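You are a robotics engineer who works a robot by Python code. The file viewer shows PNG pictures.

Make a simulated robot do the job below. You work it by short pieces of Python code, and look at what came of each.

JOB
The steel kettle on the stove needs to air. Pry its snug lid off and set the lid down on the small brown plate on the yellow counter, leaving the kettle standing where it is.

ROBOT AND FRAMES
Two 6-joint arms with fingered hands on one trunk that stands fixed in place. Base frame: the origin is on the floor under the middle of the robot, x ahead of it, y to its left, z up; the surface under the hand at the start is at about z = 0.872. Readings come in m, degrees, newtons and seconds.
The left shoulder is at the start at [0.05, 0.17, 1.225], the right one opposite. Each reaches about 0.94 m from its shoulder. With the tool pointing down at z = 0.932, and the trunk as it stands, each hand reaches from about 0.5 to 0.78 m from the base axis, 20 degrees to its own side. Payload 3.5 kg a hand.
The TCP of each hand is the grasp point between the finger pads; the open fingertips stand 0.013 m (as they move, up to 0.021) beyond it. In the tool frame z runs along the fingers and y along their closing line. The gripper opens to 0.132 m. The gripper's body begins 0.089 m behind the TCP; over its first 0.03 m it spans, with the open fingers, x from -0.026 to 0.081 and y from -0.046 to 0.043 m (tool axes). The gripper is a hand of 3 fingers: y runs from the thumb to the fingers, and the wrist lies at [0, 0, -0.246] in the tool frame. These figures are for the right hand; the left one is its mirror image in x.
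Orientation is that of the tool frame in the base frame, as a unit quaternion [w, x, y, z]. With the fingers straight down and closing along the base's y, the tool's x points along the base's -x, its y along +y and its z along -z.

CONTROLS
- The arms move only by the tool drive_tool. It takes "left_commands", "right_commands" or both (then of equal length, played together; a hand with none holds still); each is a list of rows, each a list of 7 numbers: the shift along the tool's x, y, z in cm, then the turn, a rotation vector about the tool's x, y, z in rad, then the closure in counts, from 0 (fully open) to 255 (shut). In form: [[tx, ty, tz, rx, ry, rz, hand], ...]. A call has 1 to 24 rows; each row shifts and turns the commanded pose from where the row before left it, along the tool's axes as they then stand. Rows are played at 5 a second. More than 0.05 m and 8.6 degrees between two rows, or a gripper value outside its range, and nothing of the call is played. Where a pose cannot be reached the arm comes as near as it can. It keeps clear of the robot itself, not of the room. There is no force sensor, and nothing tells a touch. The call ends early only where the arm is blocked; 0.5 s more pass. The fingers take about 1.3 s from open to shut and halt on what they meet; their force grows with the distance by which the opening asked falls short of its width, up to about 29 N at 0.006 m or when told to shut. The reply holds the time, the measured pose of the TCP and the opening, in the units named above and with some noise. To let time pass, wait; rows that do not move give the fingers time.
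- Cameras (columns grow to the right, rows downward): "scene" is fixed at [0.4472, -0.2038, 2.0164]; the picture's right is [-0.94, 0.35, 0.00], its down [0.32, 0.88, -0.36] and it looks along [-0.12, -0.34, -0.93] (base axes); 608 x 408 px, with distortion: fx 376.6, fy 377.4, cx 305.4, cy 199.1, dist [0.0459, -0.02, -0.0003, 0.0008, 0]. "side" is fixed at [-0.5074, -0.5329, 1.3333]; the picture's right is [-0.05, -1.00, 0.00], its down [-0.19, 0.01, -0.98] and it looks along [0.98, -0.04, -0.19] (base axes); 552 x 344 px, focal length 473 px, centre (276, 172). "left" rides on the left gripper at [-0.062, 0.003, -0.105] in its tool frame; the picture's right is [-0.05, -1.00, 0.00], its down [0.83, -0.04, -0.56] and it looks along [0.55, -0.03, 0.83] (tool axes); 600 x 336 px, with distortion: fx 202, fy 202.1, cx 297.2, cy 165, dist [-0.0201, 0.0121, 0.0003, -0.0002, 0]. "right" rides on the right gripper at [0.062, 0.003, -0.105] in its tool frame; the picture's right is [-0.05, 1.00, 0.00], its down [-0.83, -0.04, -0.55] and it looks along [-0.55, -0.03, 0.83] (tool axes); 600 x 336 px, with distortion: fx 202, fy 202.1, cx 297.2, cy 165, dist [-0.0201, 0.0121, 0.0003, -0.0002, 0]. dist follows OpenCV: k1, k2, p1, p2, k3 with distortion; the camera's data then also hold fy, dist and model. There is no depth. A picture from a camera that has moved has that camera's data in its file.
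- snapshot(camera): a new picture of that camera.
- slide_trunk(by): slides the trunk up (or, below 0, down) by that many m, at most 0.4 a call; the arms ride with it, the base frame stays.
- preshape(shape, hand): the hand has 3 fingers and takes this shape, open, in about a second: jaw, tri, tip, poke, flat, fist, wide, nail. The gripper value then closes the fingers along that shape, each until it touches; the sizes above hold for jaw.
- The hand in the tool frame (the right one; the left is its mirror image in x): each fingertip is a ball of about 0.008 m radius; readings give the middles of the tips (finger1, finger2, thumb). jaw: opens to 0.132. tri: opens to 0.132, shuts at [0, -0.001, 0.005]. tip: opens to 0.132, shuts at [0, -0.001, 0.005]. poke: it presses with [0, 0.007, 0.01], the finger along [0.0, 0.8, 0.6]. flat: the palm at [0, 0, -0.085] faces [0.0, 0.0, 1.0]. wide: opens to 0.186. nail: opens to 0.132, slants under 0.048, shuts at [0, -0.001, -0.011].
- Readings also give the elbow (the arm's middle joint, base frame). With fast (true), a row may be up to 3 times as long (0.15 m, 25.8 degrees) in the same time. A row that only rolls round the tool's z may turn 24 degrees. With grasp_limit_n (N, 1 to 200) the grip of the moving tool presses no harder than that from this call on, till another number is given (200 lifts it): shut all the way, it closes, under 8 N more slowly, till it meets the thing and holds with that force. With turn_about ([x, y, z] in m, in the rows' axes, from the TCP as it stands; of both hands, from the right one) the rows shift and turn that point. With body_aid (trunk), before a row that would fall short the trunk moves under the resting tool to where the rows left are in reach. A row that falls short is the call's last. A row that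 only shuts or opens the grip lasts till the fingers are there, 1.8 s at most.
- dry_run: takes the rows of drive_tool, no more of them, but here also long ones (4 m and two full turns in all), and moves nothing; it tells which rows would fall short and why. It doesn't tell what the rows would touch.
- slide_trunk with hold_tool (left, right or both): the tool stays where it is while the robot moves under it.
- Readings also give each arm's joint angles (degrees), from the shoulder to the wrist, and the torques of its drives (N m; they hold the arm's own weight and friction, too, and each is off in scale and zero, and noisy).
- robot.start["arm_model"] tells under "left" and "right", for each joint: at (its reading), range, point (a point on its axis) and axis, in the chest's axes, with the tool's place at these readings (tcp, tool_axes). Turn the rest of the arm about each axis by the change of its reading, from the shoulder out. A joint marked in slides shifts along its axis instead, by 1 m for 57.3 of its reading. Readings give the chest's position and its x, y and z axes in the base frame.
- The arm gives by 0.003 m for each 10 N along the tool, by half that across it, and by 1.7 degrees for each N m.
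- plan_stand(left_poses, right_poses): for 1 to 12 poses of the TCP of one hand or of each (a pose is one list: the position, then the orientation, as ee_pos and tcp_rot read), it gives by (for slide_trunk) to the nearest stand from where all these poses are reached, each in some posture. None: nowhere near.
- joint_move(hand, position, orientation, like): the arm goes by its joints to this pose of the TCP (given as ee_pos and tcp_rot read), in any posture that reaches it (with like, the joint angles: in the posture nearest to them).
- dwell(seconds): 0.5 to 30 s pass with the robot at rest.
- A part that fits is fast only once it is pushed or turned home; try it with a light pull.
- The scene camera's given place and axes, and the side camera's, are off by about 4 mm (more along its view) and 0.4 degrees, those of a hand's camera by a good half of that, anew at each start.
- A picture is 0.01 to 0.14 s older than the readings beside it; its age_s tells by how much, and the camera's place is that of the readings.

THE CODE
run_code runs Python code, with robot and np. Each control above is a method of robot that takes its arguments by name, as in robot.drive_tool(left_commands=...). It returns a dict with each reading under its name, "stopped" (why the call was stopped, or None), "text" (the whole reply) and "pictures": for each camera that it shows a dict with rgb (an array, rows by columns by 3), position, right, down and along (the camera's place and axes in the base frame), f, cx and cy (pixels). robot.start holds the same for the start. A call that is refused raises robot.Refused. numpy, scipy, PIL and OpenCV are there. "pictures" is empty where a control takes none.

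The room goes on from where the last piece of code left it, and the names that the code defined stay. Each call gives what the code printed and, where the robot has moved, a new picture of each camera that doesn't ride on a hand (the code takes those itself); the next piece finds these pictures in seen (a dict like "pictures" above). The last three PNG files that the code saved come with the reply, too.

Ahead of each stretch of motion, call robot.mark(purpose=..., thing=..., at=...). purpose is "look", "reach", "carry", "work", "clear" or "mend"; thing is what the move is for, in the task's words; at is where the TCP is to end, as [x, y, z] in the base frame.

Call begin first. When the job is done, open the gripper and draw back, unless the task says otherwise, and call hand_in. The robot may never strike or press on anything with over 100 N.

Request:
begin()

```text
The code runs in /workdir/runs/start0.
time_s: 0.0
left_ee_pos: [0.5583, -0.0406, 1.2382]
left_tcp_rot: [0.002, 0.0, 1.0, 0.0]
left_gripper_width: 0.132
left_shape: jaw
left_fingertips: [[-0.0116, 0.0742, 0.0045], [0.0121, 0.0745, 0.0043], [-0.0003, -0.0754, 0.0039]]
left_joint angles: [-22.5, 115.4, 0.0, 10.7, 0.0, -115.2, 112.5]
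left_joint torques: [-0.07, 12.25, 0.13, 9.57, -0.02, 0.01, 0.07]
left_elbow: [0.4701, -0.0059, 1.4461]
right_ee_pos: [0.4608, -0.4874, 1.1932]
right_tcp_rot: [-0.001, 0.001, 1.0, -0.001]
right_gripper_width: 0.1319
right_shape: jaw
right_fingertips: [[0.012, 0.0739, 0.0049], [-0.0123, 0.074, 0.0051], [-0.0008, -0.0755, 0.0043]]
right_joint angles: [37.7, 112.6, 0.0, 8.1, 0.0, -112.5, -127.7]
right_joint torques: [-0.11, 10.16, -1.66, 12.7, 0.03, -0.06, 0.17]
right_elbow: [0.3848, -0.4303, 1.3995]
trunk travel left (down, up): [-0.71, 0.0]
chest position: [0.001, -0.0011, 1.2244]
chest axes: [[1.0, -0.0002, -0.0008], [0.0002, 1.0, 0.0007], [0.0008, -0.0007, 1.0]]
at 0 s; pictures: scene, side
```

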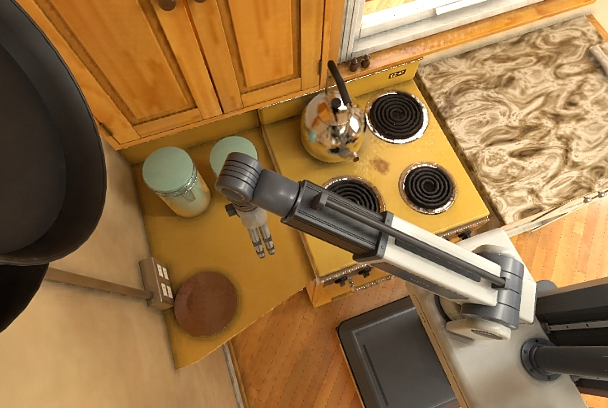

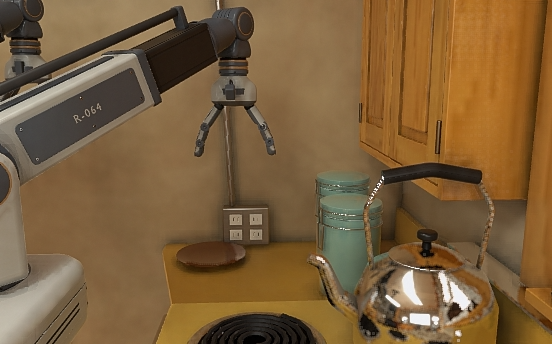

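```python
import numpy as np, cv2
from PIL import Image
st=robot.start
print(st.keys())
print(st['text'] if 'text' in st else '')
for k,v in st['pictures'].items():
    print(k,{a:(b if a!='rgb' else b.shape) for a,b in v.items()})
def save(p,name,crop=None,s=2):
    im=p['rgb'] if isinstance(p,dict) else p
    if crop: im=im[crop[1]:crop[3],crop[0]:crop[2]]
    im=cv2.resize(im,None,fx=s,fy=s,interpolation=cv2.INTER_CUBIC)
    Image.fromarray(im).save(name)
save(st['pictures']['scene'],'scene.png',s=2.5)
save(st['pictures']['side'],'side.png',crop=(290,140,530,344),s=5)
r=robot.snapshot(camera='right'); R0=r['pictures']['right']
l=robot.snapshot(camera='left'); L0=l['pictures']['left']
save(np.vstack([R0['rgb'],L0['rgb']]),'hands.png',s=2)
print({a:b for a,b in R0.items() if a!='rgb'})
print(st['arm_model'])
```

```text
dict_keys(['stopped', 'text', 'time_s', 'left_ee_pos', 'left_tcp_rot', 'left_gripper_width', 'left_shape', 'left_fingertips', 'left_joint angles', 'left_joint torques', 'left_elbow', 'right_ee_pos', 'right_tcp_rot', 'right_gripper_width', 'right_shape', 'right_fingertips', 'right_joint angles', 'right_joint torques', 'right_elbow', 'trunk travel left (down, up)', 'chest position', 'chest axes', 'pictures', 'arm_model'])
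time_s: 0.0
left_ee_pos: [0.5583, -0.0406, 1.2382]
left_tcp_rot: [0.002, 0.0, 1.0, 0.0]
left_gripper_width: 0.132
left_shape: jaw
left_fingertips: [[-0.0116, 0.0742, 0.0045], [0.0121, 0.0745, 0.0043], [-0.0003, -0.0754, 0.0039]]
left_joint angles: [-22.5, 115.4, 0.0, 10.7, 0.0, -115.2, 112.5]
left_joint torques: [-0.07, 12.25, 0.13, 9.57, -0.02, 0.01, 0.07]
left_elbow: [0.4701, -0.0059, 1.4461]
right_ee_pos: [0.4608, -0.4874, 1.1932]
right_tcp_rot: [-0.001, 0.001, 1.0, -0.001]
right_gripper_width: 0.1319
right_shape: jaw
right_fingertips: [[0.012, 0.0739, 0.0049], [-0.0123, 0.074, 0.0051], [-0.0008, -0.0755, 0.0043]]
right_joint angles: [37.7, 112.6, 0.0, 8.1, 0.0, -112.5, -127.7]
right_joint torques: [-0.11, 10.16, -1.66, 12.7, 0.03, -0.06, 0.17]
right_elbow: [0.3848, -0.4303, 1.3995]
trunk travel left (down, up): [-0.71, 0.0]
chest position: [0.001, -0.0011, 1.2244]
chest axes: [[1.0, -0.0002, -0.0008], [0.0002, 1.0, 0.0007], [0.0008, -0.0007, 1.0]]
scene {'position': array([ 0.4472, -0.2038,  2.0164]), 'right': array([-0.938 ,  0.3465,  0.    ]), 'down': array([ 0.3234,  0.8754, -0.3593]), 'along': array([-0.1245, -0.3371, -0.9332]), 'f': 376.6, 'cx': 305.4, 'cy': 199.1, 'fy': 377.4, 'dist': array([ 0.0459, -0.02  , -0.0003,  0.0008,  0.    ]), 'model': 'radial', 'age_s': 0.041, 'rgb': (408, 608, 3)}
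right {'position': array([ 0.3967, -0.4843,  1.2962]), 'right': array([ 0.0514,  0.9987, -0.0021]), 'down': array([ 0.8314, -0.0417,  0.5541]), 'along': array([ 0.5532, -0.0303, -0.8325]), 'f': 202.0, 'cx': 297.2, 'cy': 165.0, 'fy': 202.1, 'dist': array([-0.0201,  0.0121,  0.0003, -0.0002,  0.    ]), 'model': 'radial', 'age_s': 0.055, 'rgb': (336, 600, 3)}
left {'position': array([ 0.6202, -0.0389,  1.3423]), 'right': array([ 0.051 , -0.9987,  0.0018]), 'down': array([-0.8331, -0.0416,  0.5516]), 'along': array([-0.5508, -0.0296, -0.8341]), 'f': 202.0, 'cx': 297.2, 'cy': 165.0, 'fy': 202.1, 'dist': array([-0.0201,  0.0121,  0.0003, -0.0002,  0.    ]), 'model': 'radial', 'age_s': 0.046, 'rgb': (336, 600, 3)}
side {'position': array([-0.5074, -0.5329,  1.3333]), 'right': array([-0.0457, -0.999 ,  0.    ]), 'down': array([-0.1891,  0.0086, -0.9819]), 'along': array([ 0.9809, -0.0449, -0.1893]), 'f': 472.6, 'cx': 276.0, 'cy': 172.0, 'age_s': 0.049, 'rgb': (344, 552, 3)}
{'position': array([ 0.3967, -0.4843,  1.2962]), 'right': array([ 0.0514,  0.9987, -0.0021]), 'down': array([ 0.8314, -0.0417,  0.5541]), 'along': array([ 0.5532, -0.0303, -0.8325]), 'f': 202.0, 'cx': 297.2, 'cy': 165.0, 'fy': 202.1, 'dist': array([-0.0201,  0.0121,  0.0003, -0.0002,  0.    ]), 'model': 'radial', 'age_s': 0.055}
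{'left': {'at': [-22.54, 115.45, 0.0, 10.69, 0.0, -115.17, 112.53], 'range': [[-107.0, 107.0], [38.0, 138.0], [0.0, 0.0], [0.0, 16.0], [-164.0, 164.0], [-115.0, 115.0], [-172.0, 172.0]], 'point': [[0.0491, 0.1707, -0.1293], [0.049, 0.1708, 0.0007], [0.2991, 0.0671, 0.1299], [0.4712, -0.0043, 0.2188], [0.4712, -0.0043, 0.2188], [0.5546, -0.0389, 0.2618], [0.555, -0.0391, 0.1968]], 'axis': [[-0.0008, 0.0007, 1.0], [-0.3833, -0.9236, 0.0003], [0.0, 0.0, 0.0], [0.8337, -0.3458, 0.4306], [-0.8337, 0.3458, -0.4306], [-0.3833, -0.9236, 0.0003], [-0.0053, 0.0025, 1.0]], 'slides': [False, False, False, True, False, False, False], 'tcp': [0.5559, -0.0395, 0.0155], 'tool_axes': [[-1.0, 0.0002, -0.0053], [0.0002, 1.0, -0.0025], [0.0053, -0.0025, -1.0]]}, 'right': {'at': [37.68, 112.58, 0.0, 8.05, -0.04, -112.53, -127.75], 'range': [[-107.0, 107.0], [38.0, 138.0], [0.0, 0.0], [0.0, 16.0], [-164.0, 164.0], [-115.0, 115.0], [-172.0, 172.0]], 'point': [[0.0491, -0.1693, -0.1291], [0.049, -0.1692, 0.0009], [0.2681, -0.3384, 0.1164], [0.3854, -0.429, 0.1782], [0.3854, -0.429, 0.1782], [0.4584, -0.4854, 0.2167], [0.4585, -0.4855, 0.1517]], 'axis': [[0.0008, -0.0007, -1.0], [-0.6113, -0.7914, 0.0], [0.0, 0.0, 0.0], [0.7304, -0.5642, 0.3849], [0.7304, -0.5642, 0.3849], [-0.6115, -0.7912, 0.0007], [0.001, -0.0017, -1.0]], 'slides': [False, False, False, True, False, False, False], 'tcp': [0.4587, -0.4858, -0.0297], 'tool_axes': [[-1.0, -0.0008, -0.001], [-0.0008, 1.0, -0.0017], [0.001, -0.0017, -1.0]]}}
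at 0 s; pictures: scene.png, side.png, hands.png
```

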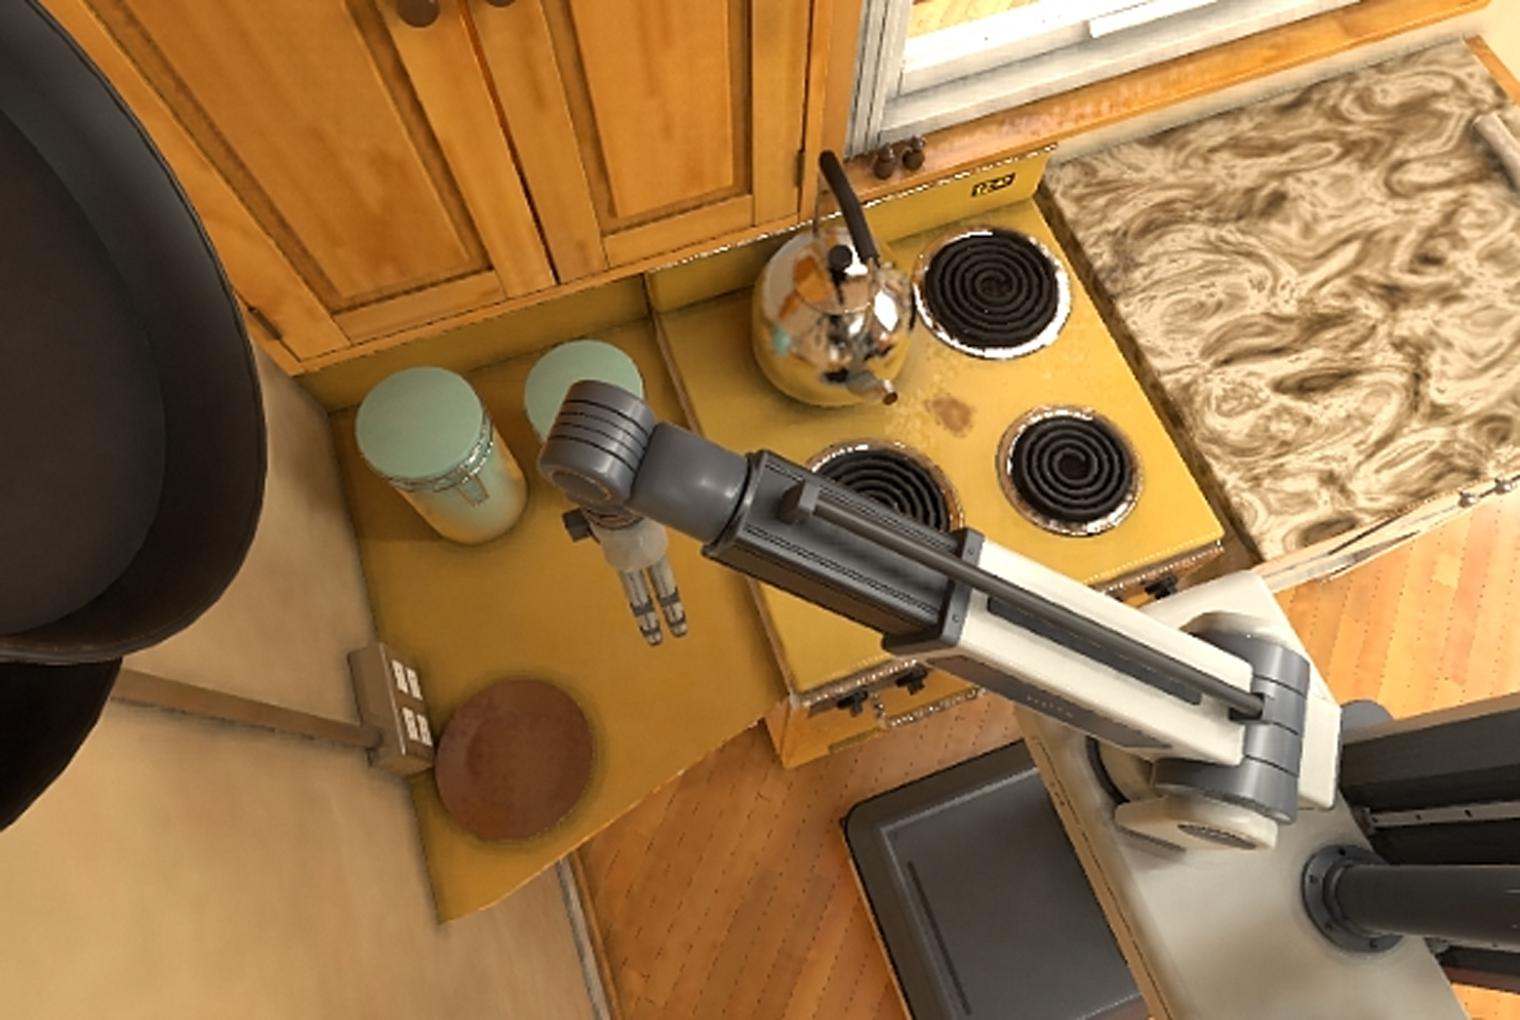

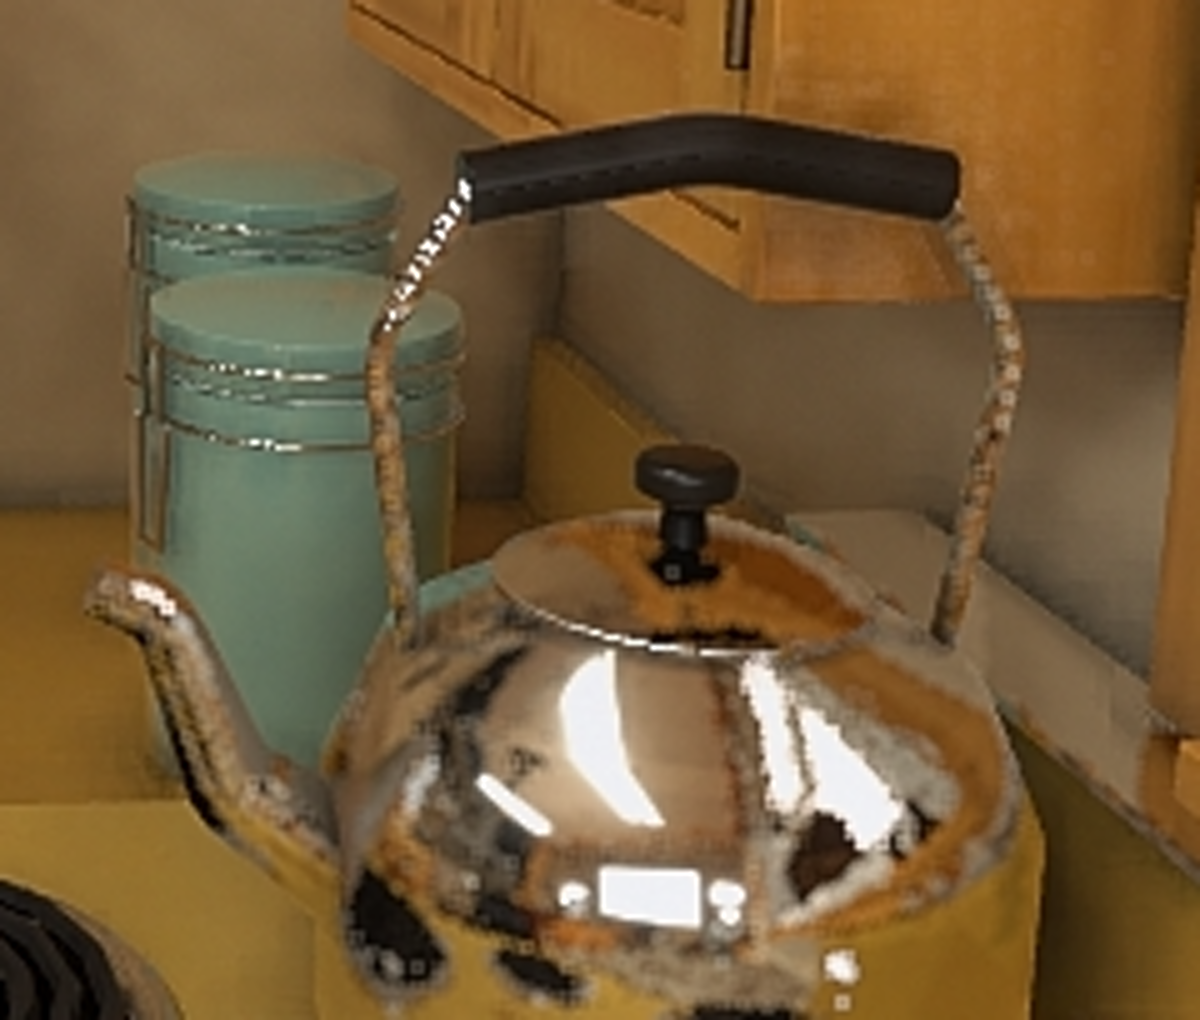

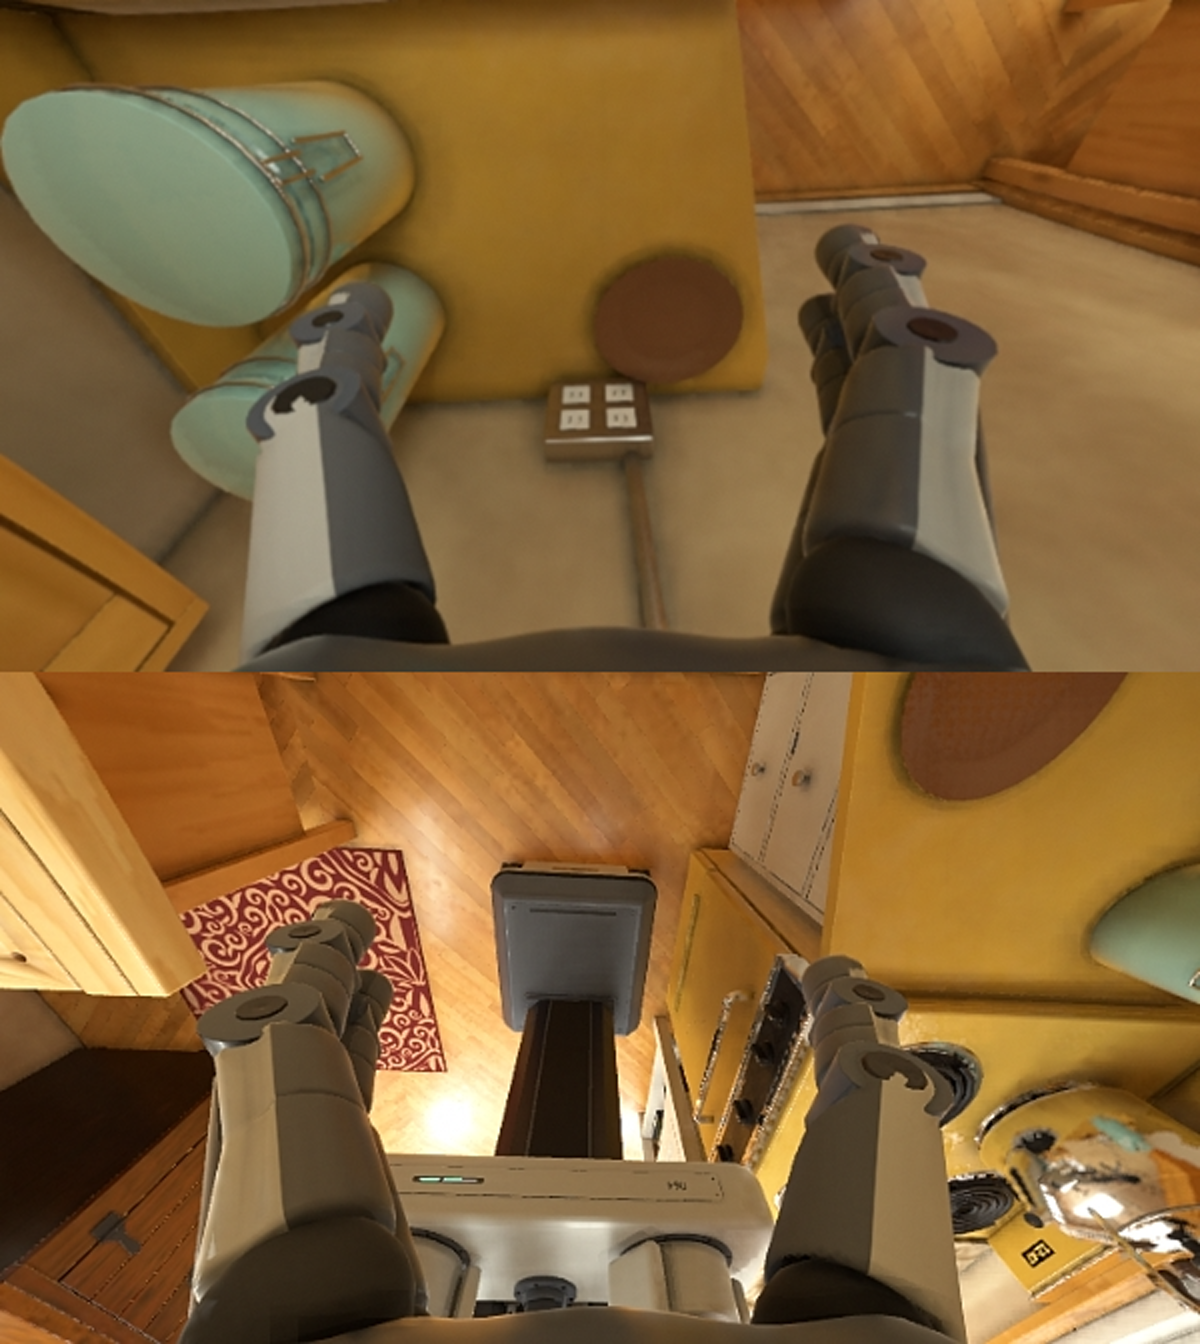

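```python
S0=st['pictures']['scene']; D0=st['pictures']['side']
def Kmat(p): return np.array([[p['f'],0,p['cx']],[0,p.get('fy',p['f']),p['cy']],[0,0,1.]])
def ray(p,u,v):
    d=p.get('dist',None)
    n=cv2.undistortPoints(np.array([[[u,v]]],float),Kmat(p),d if d is not None else np.zeros(5))[0,0]
    r=np.array(p['right'])*n[0]+np.array(p['down'])*n[1]+np.array(p['along'])
    return np.array(p['position']),r/np.linalg.norm(r)
def proj(p,X):
    X=np.atleast_2d(X).astype(float)
    Rm=np.array([p['right'],p['down'],p['along']])
    c=(X-np.array(p['position']))@Rm.T
    d=p.get('dist',None)
    uv,_=cv2.projectPoints(c,np.zeros(3),np.zeros(3),Kmat(p),d if d is not None else np.zeros(5))
    return uv[:,0]
def tri(*obs):
    A=np.zeros((3,3));b=np.zeros(3)
    rs=[ray(*o) for o in obs]
    for o,d in rs:
        M=np.eye(3)-np.outer(d,d);A+=M;b+=M@o
    X=np.linalg.solve(A,b)
    return X,[round(float(np.linalg.norm(np.cross(X-o,d))),4) for o,d in rs]
def onz(p,u,v,z):
    o,d=ray(p,u,v);return o+d*(z-o[2])/d[2]
def grid(p,name,crop,s,step=10,pts=None):
    im=p['rgb'][crop[1]:crop[3],crop[0]:crop[2]]
    im=cv2.resize(im,None,fx=s,fy=s,interpolation=cv2.INTER_CUBIC).copy()
    for u in range((crop[0]//step+1)*step,crop[2],step):
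        x=int((u-crop[0]+.5)*s); cv2.line(im,(x,0),(x,10),(0,255,255),1); cv2.putText(im,str(u),(x-14,24),0,0.45,(0,255,255),1)
    for v in range((crop[1]//step+1)*step,crop[3],step):
        y=int((v-crop[1]+.5)*s); cv2.line(im,(0,y),(10,y),(0,255,255),1); cv2.putText(im,str(v),(12,y+4),0,0.45,(0,255,255),1)
    if pts is not None:
        for q in proj(p,pts):
            cv2.circle(im,(int((q[0]-crop[0]+.5)*s),int((q[1]-crop[1]+.5)*s)),2,(255,0,0),-1)
    Image.fromarray(im).save(name)
grid(S0,'a.png',(280,50,390,175),9)
grid(D0,'b.png',(295,150,515,344),6)
grid(L0,'c.png',(470,180,600,336),7)
```

```text
at 0 s; pictures: a.png, b.png, c.png
```

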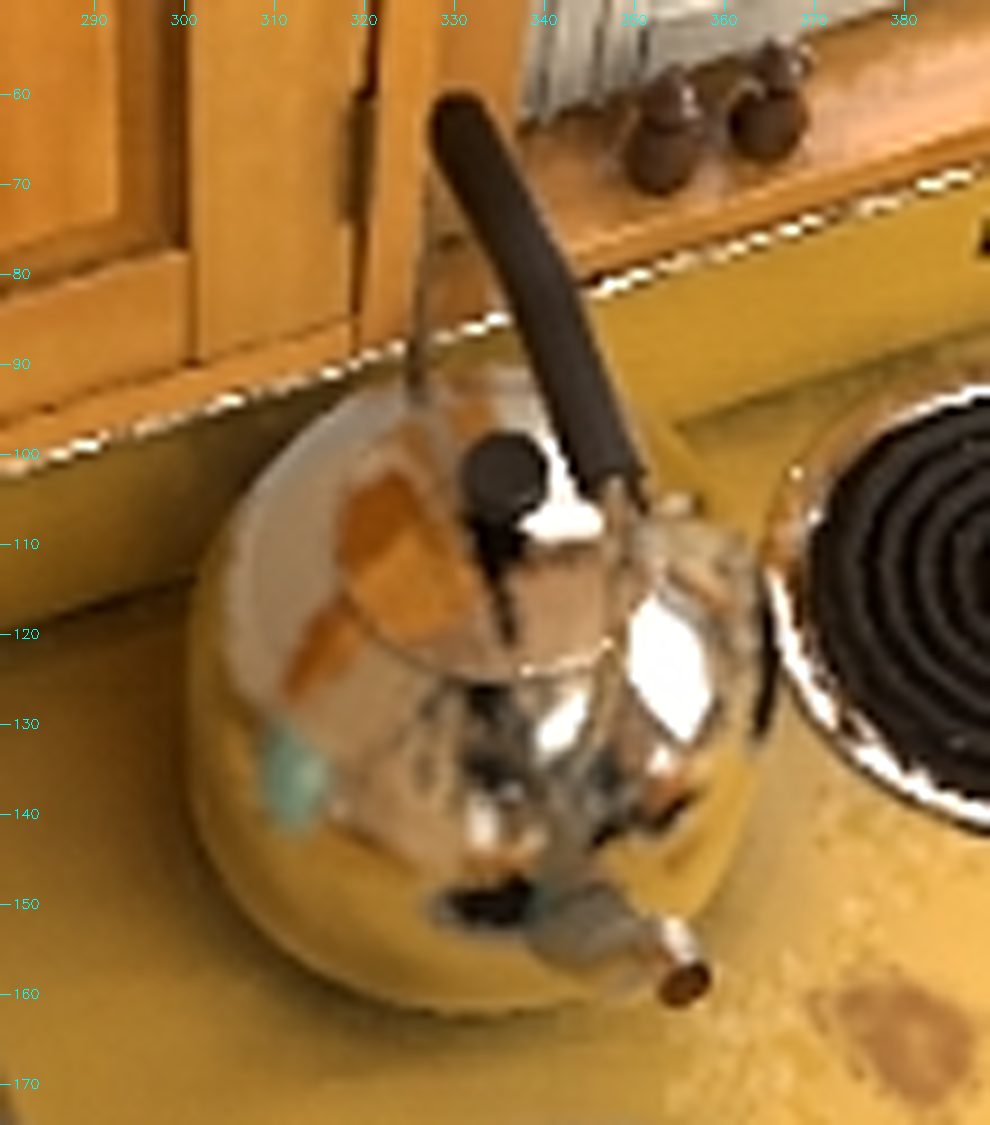

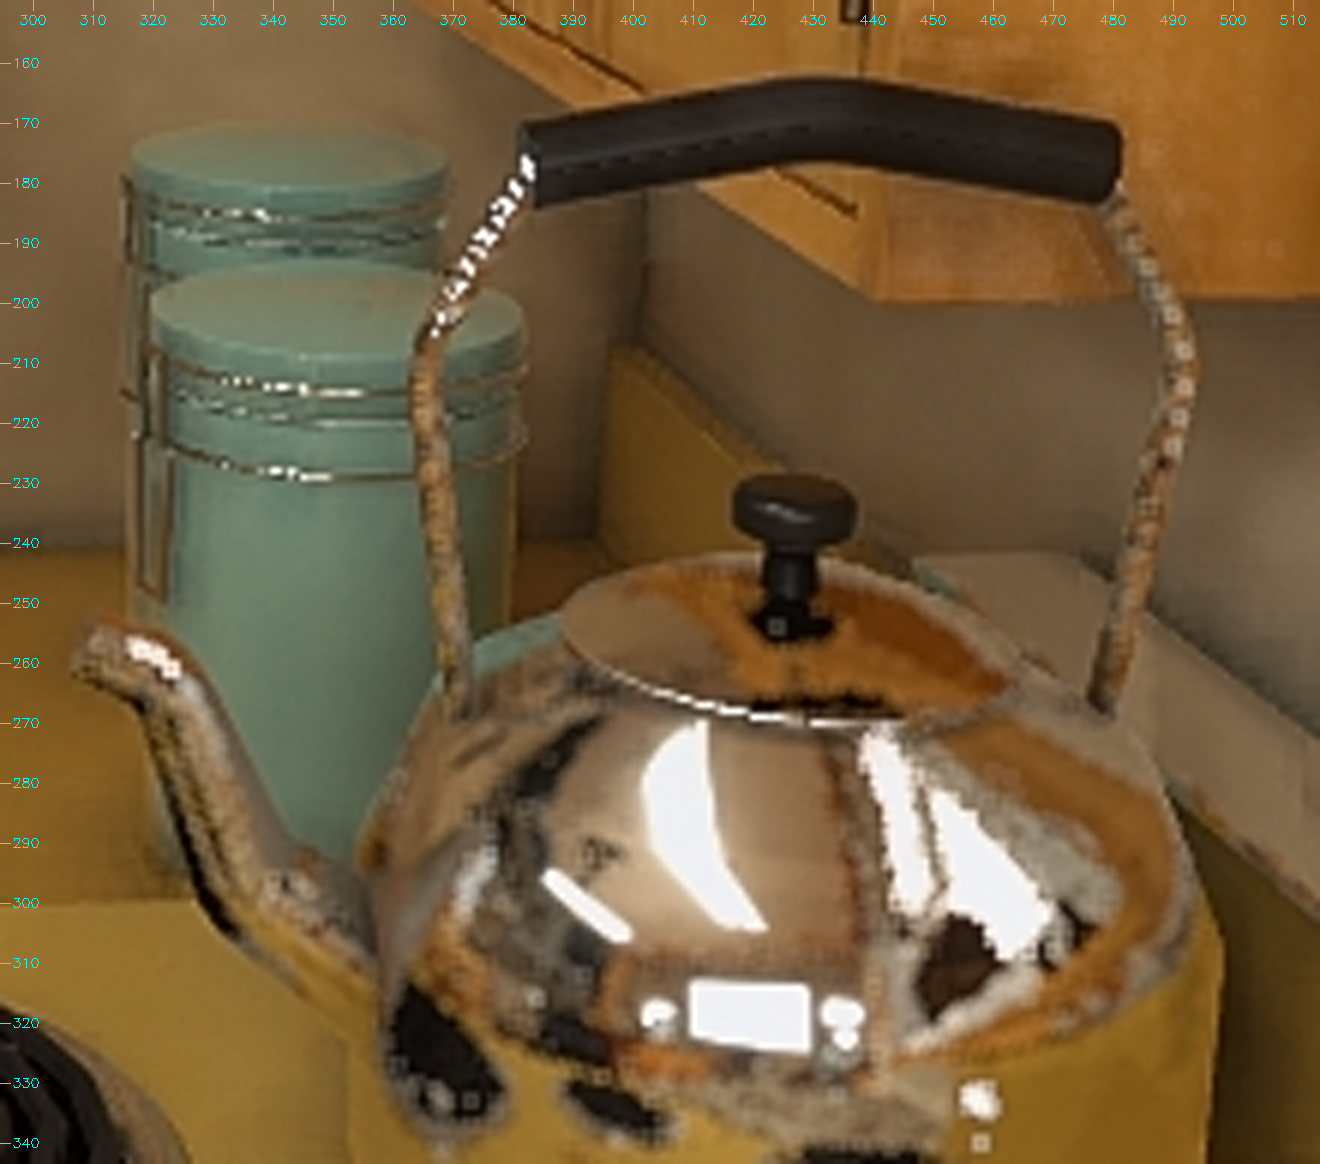

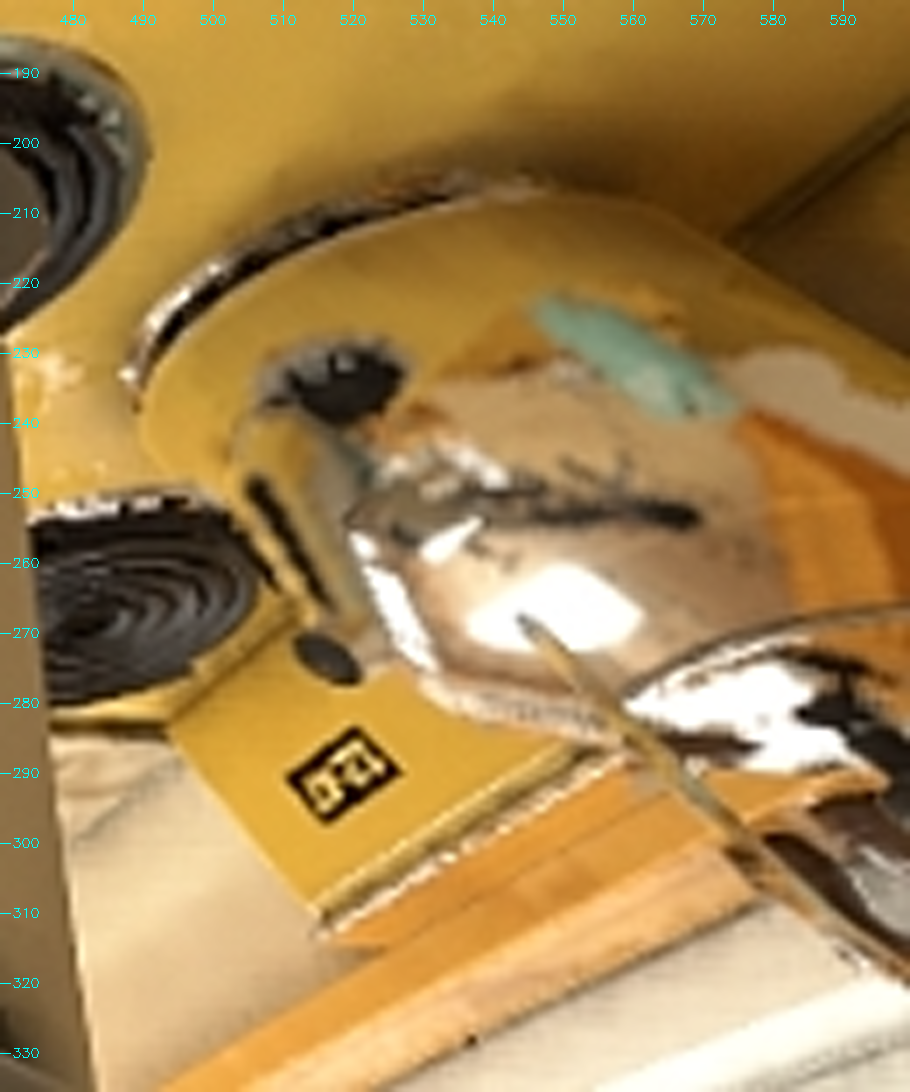

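```python
np.set_printoptions(precision=4,suppress=True)
P={}
P['knob']=tri((S0,335.7,102.2),(D0,427,234.3))
P['hand_front']=tri((S0,347,104.5),(D0,382.5,177))
P['hand_back']=tri((S0,330.5,63),(D0,480,176))
P['hand_mid']=tri((S0,340.2,82.5),(D0,432,169))
P['spout']=tri((S0,355.7,158.8),(D0,308.5,258.5),(L0,516.3,273.5))
P['spout2']=tri((S0,355.7,158.8),(D0,308.5,258.5))
P['postback']=tri((S0,325.5,94),(D0,478,268))
P['postfront']=tri((L0,544,268),(D0,371,268))
P['jar1']=tri((S0,233.6,156.5),(D0,351,201),(R0,80,100))
P['jar2']=tri((S0,168,169),(D0,342.5,175.5))
P['plate']=tri((S0,206,303.5),(D0,211,253),(R0,334.5,159))
P['cabcorner']=tri((S0,325,85),(D0,440,199.5))
P['cabcorner_far']=tri((S0,120,149),(D0,360,148))
for k,v in P.items(): print(k,v)
for u,v in [(206,303.5),(175,303),(238,303),(206,271),(206,336)]: print(onz(S0,u,v,0.885))
for n,(u,v) in dict(stoveFL=(318,278),stoveFR=(489,216),stoveBL=(262,126),cFL=(176,369),cBL=(131,165)).items(): print(n,onz(S0,u,v,0.872),onz(S0,u,v,0.9))
grid(S0,'a.png',(130,240,280,380),7)
grid(D0,'b.png',(150,195,300,300),7)
grid(R0,'c.png',(260,110,400,240),7)
```

```text
knob (array([ 0.1426, -0.7809,  1.1117]), [0.003, 0.003])
hand_front (array([ 0.1461, -0.7116,  1.1965]), [0.004, 0.004])
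hand_back (array([ 0.1372, -0.8487,  1.1977]), [0.0047, 0.0047])
hand_mid (array([ 0.1391, -0.7775,  1.2068]), [0.0071, 0.0071])
spout (array([ 0.1484, -0.6092,  1.0754]), [0.0012, 0.0021, 0.0009])
spout2 (array([ 0.1486, -0.6093,  1.076 ]), [0.0016, 0.0016])
postback (array([ 0.1411, -0.8577,  1.0569]), [0.0063, 0.0063])
postfront (array([ 0.1458, -0.702 ,  1.0579]), [0.0036, 0.0036])
jar1 (array([ 0.457 , -0.7324,  1.0769]), [0.0087, 0.0073, 0.0116])
jar2 (array([ 0.6403, -0.748 ,  1.0995]), [0.0041, 0.0041])
plate (array([ 0.6699, -0.4112,  0.8867]), [0.0083, 0.0077, 0.0121])
cabcorner (array([ 0.1663, -0.8091,  1.1593]), [0.0, 0.0])
cabcorner_far (array([ 0.7295, -0.8108,  1.156 ]), [0.0032, 0.0032])
[ 0.6783 -0.4091  0.885 ]
[ 0.7614 -0.4418  0.885 ]
[ 0.5913 -0.378   0.885 ]
[ 0.6546 -0.4999  0.885 ]
[ 0.7004 -0.3238  0.885 ]
stoveFL [ 0.347 -0.366  0.872] [ 0.3494 -0.362   0.9   ]
stoveFR [-0.2311 -0.3619  0.872 ] [-0.2145 -0.358   0.9   ]
stoveBL [ 0.3424 -0.9274  0.872 ] [ 0.345  -0.9097  0.9   ]
cFL [ 0.8013 -0.2721  0.872 ] [ 0.7927 -0.2704  0.9   ]
cBL [ 0.7996 -0.9337  0.872 ] [ 0.791  -0.9158  0.9   ]
at 0 s; pictures: a.png, b.png, c.png
```

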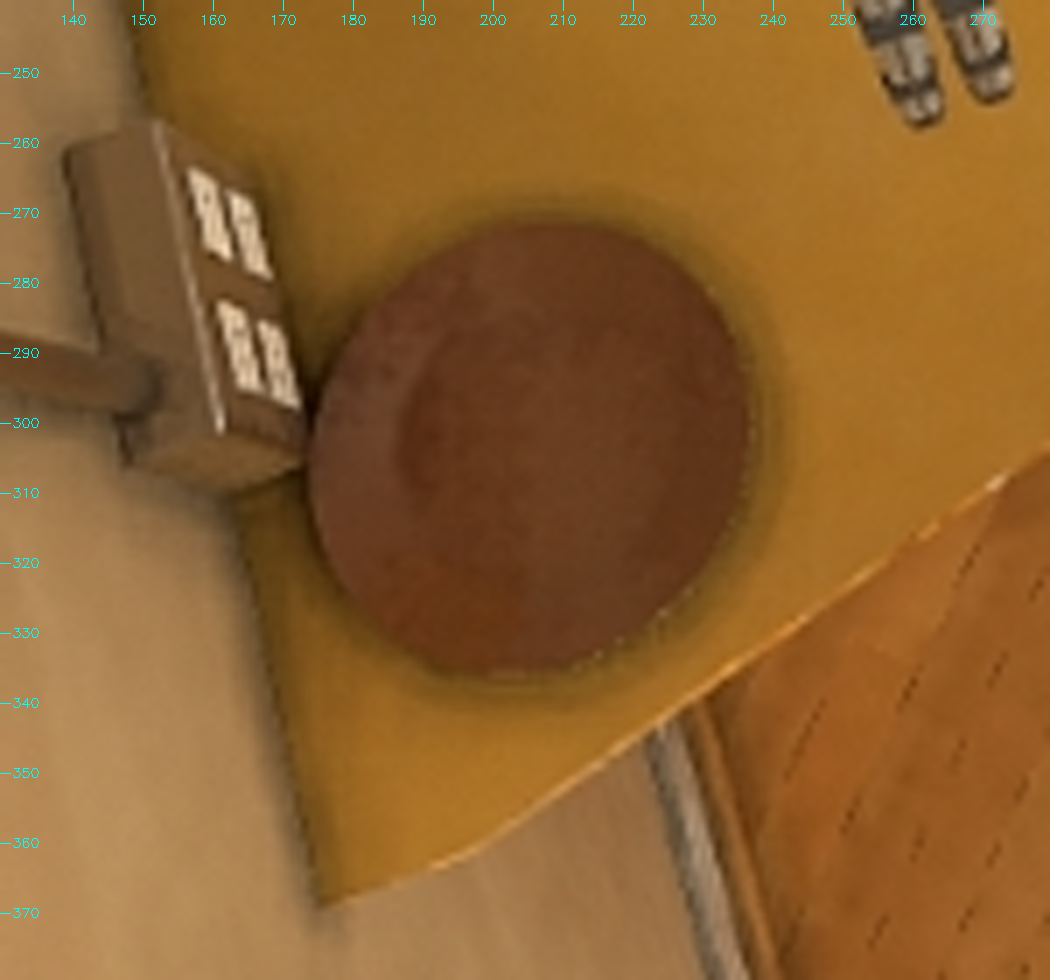

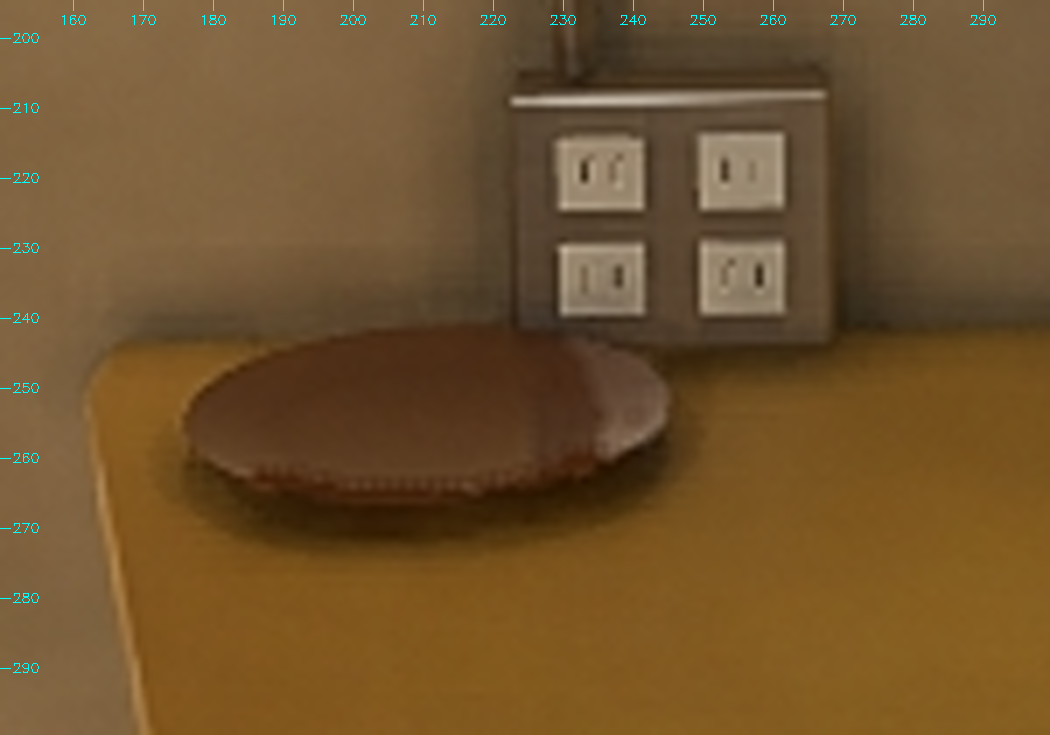

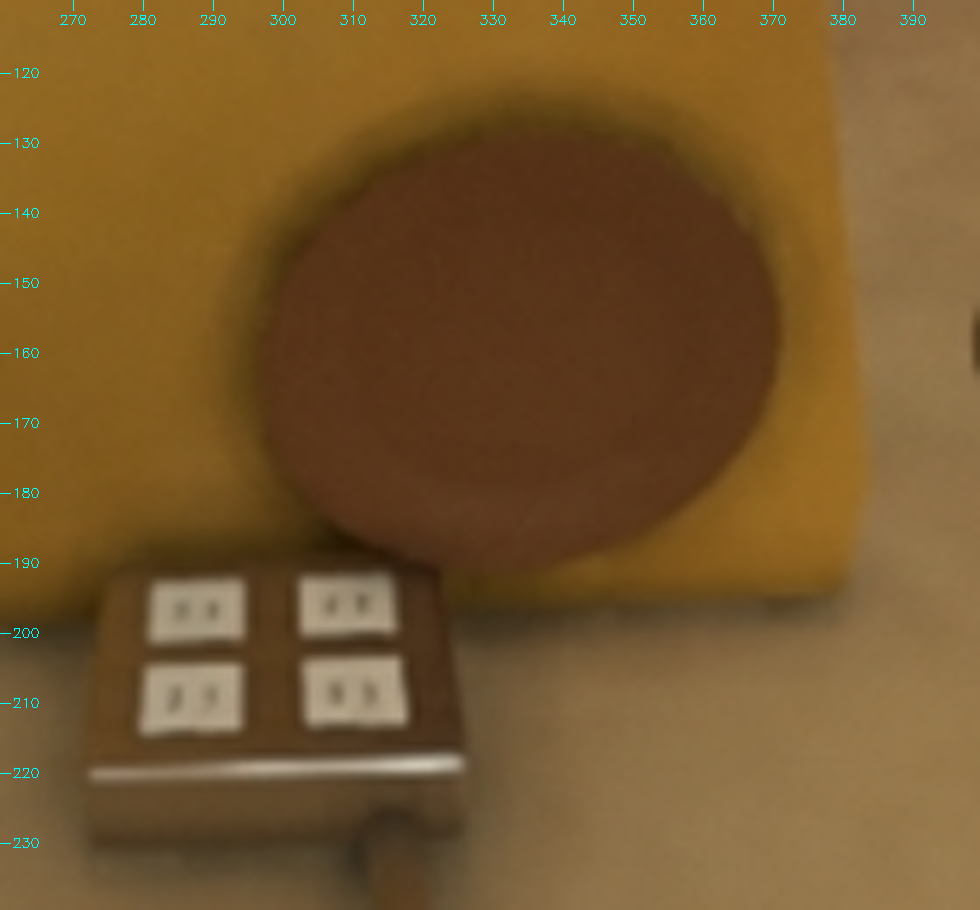

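```python
from scipy.spatial.transform import Rotation as Rot, Slerp
def Rq(q): return Rot.from_quat([q[1],q[2],q[3],q[0]])
def qR(R): q=R.as_quat(); return [q[3],q[0],q[1],q[2]]
def tips(r,h='right'): return np.array(r[h+'_ee_pos'])+Rq(r[h+'_tcp_rot']).apply(np.array(r[h+'_fingertips']))
T=tips(st); W=np.array(st['right_ee_pos'])+Rq(st['right_tcp_rot']).apply([[0,0,-0.246],[0,0,-0.085],[0,0,-0.138],[0.062,0.003,-0.105]])
grid(D0,'a.png',(170,0,300,170),7,pts=np.vstack([T,W]))
grid(S0,'b.png',(205,145,305,270),8,pts=np.vstack([T,W]))
grid(D0,'c.png',(345,60,552,260),5)
print(proj(D0,T),proj(S0,T),proj(R0,T))
```

```text
[[195.7721 153.6315]
 [197.1612 151.988 ]
 [269.0986 151.8086]] [[272.2037 250.4219]
 [261.867  254.2024]
 [247.1419 193.8035]] [[423.8011 131.6868]
 [412.6831 166.0754]
 [178.968  161.441 ]]
at 0 s; pictures: a.png, b.png, c.png
```

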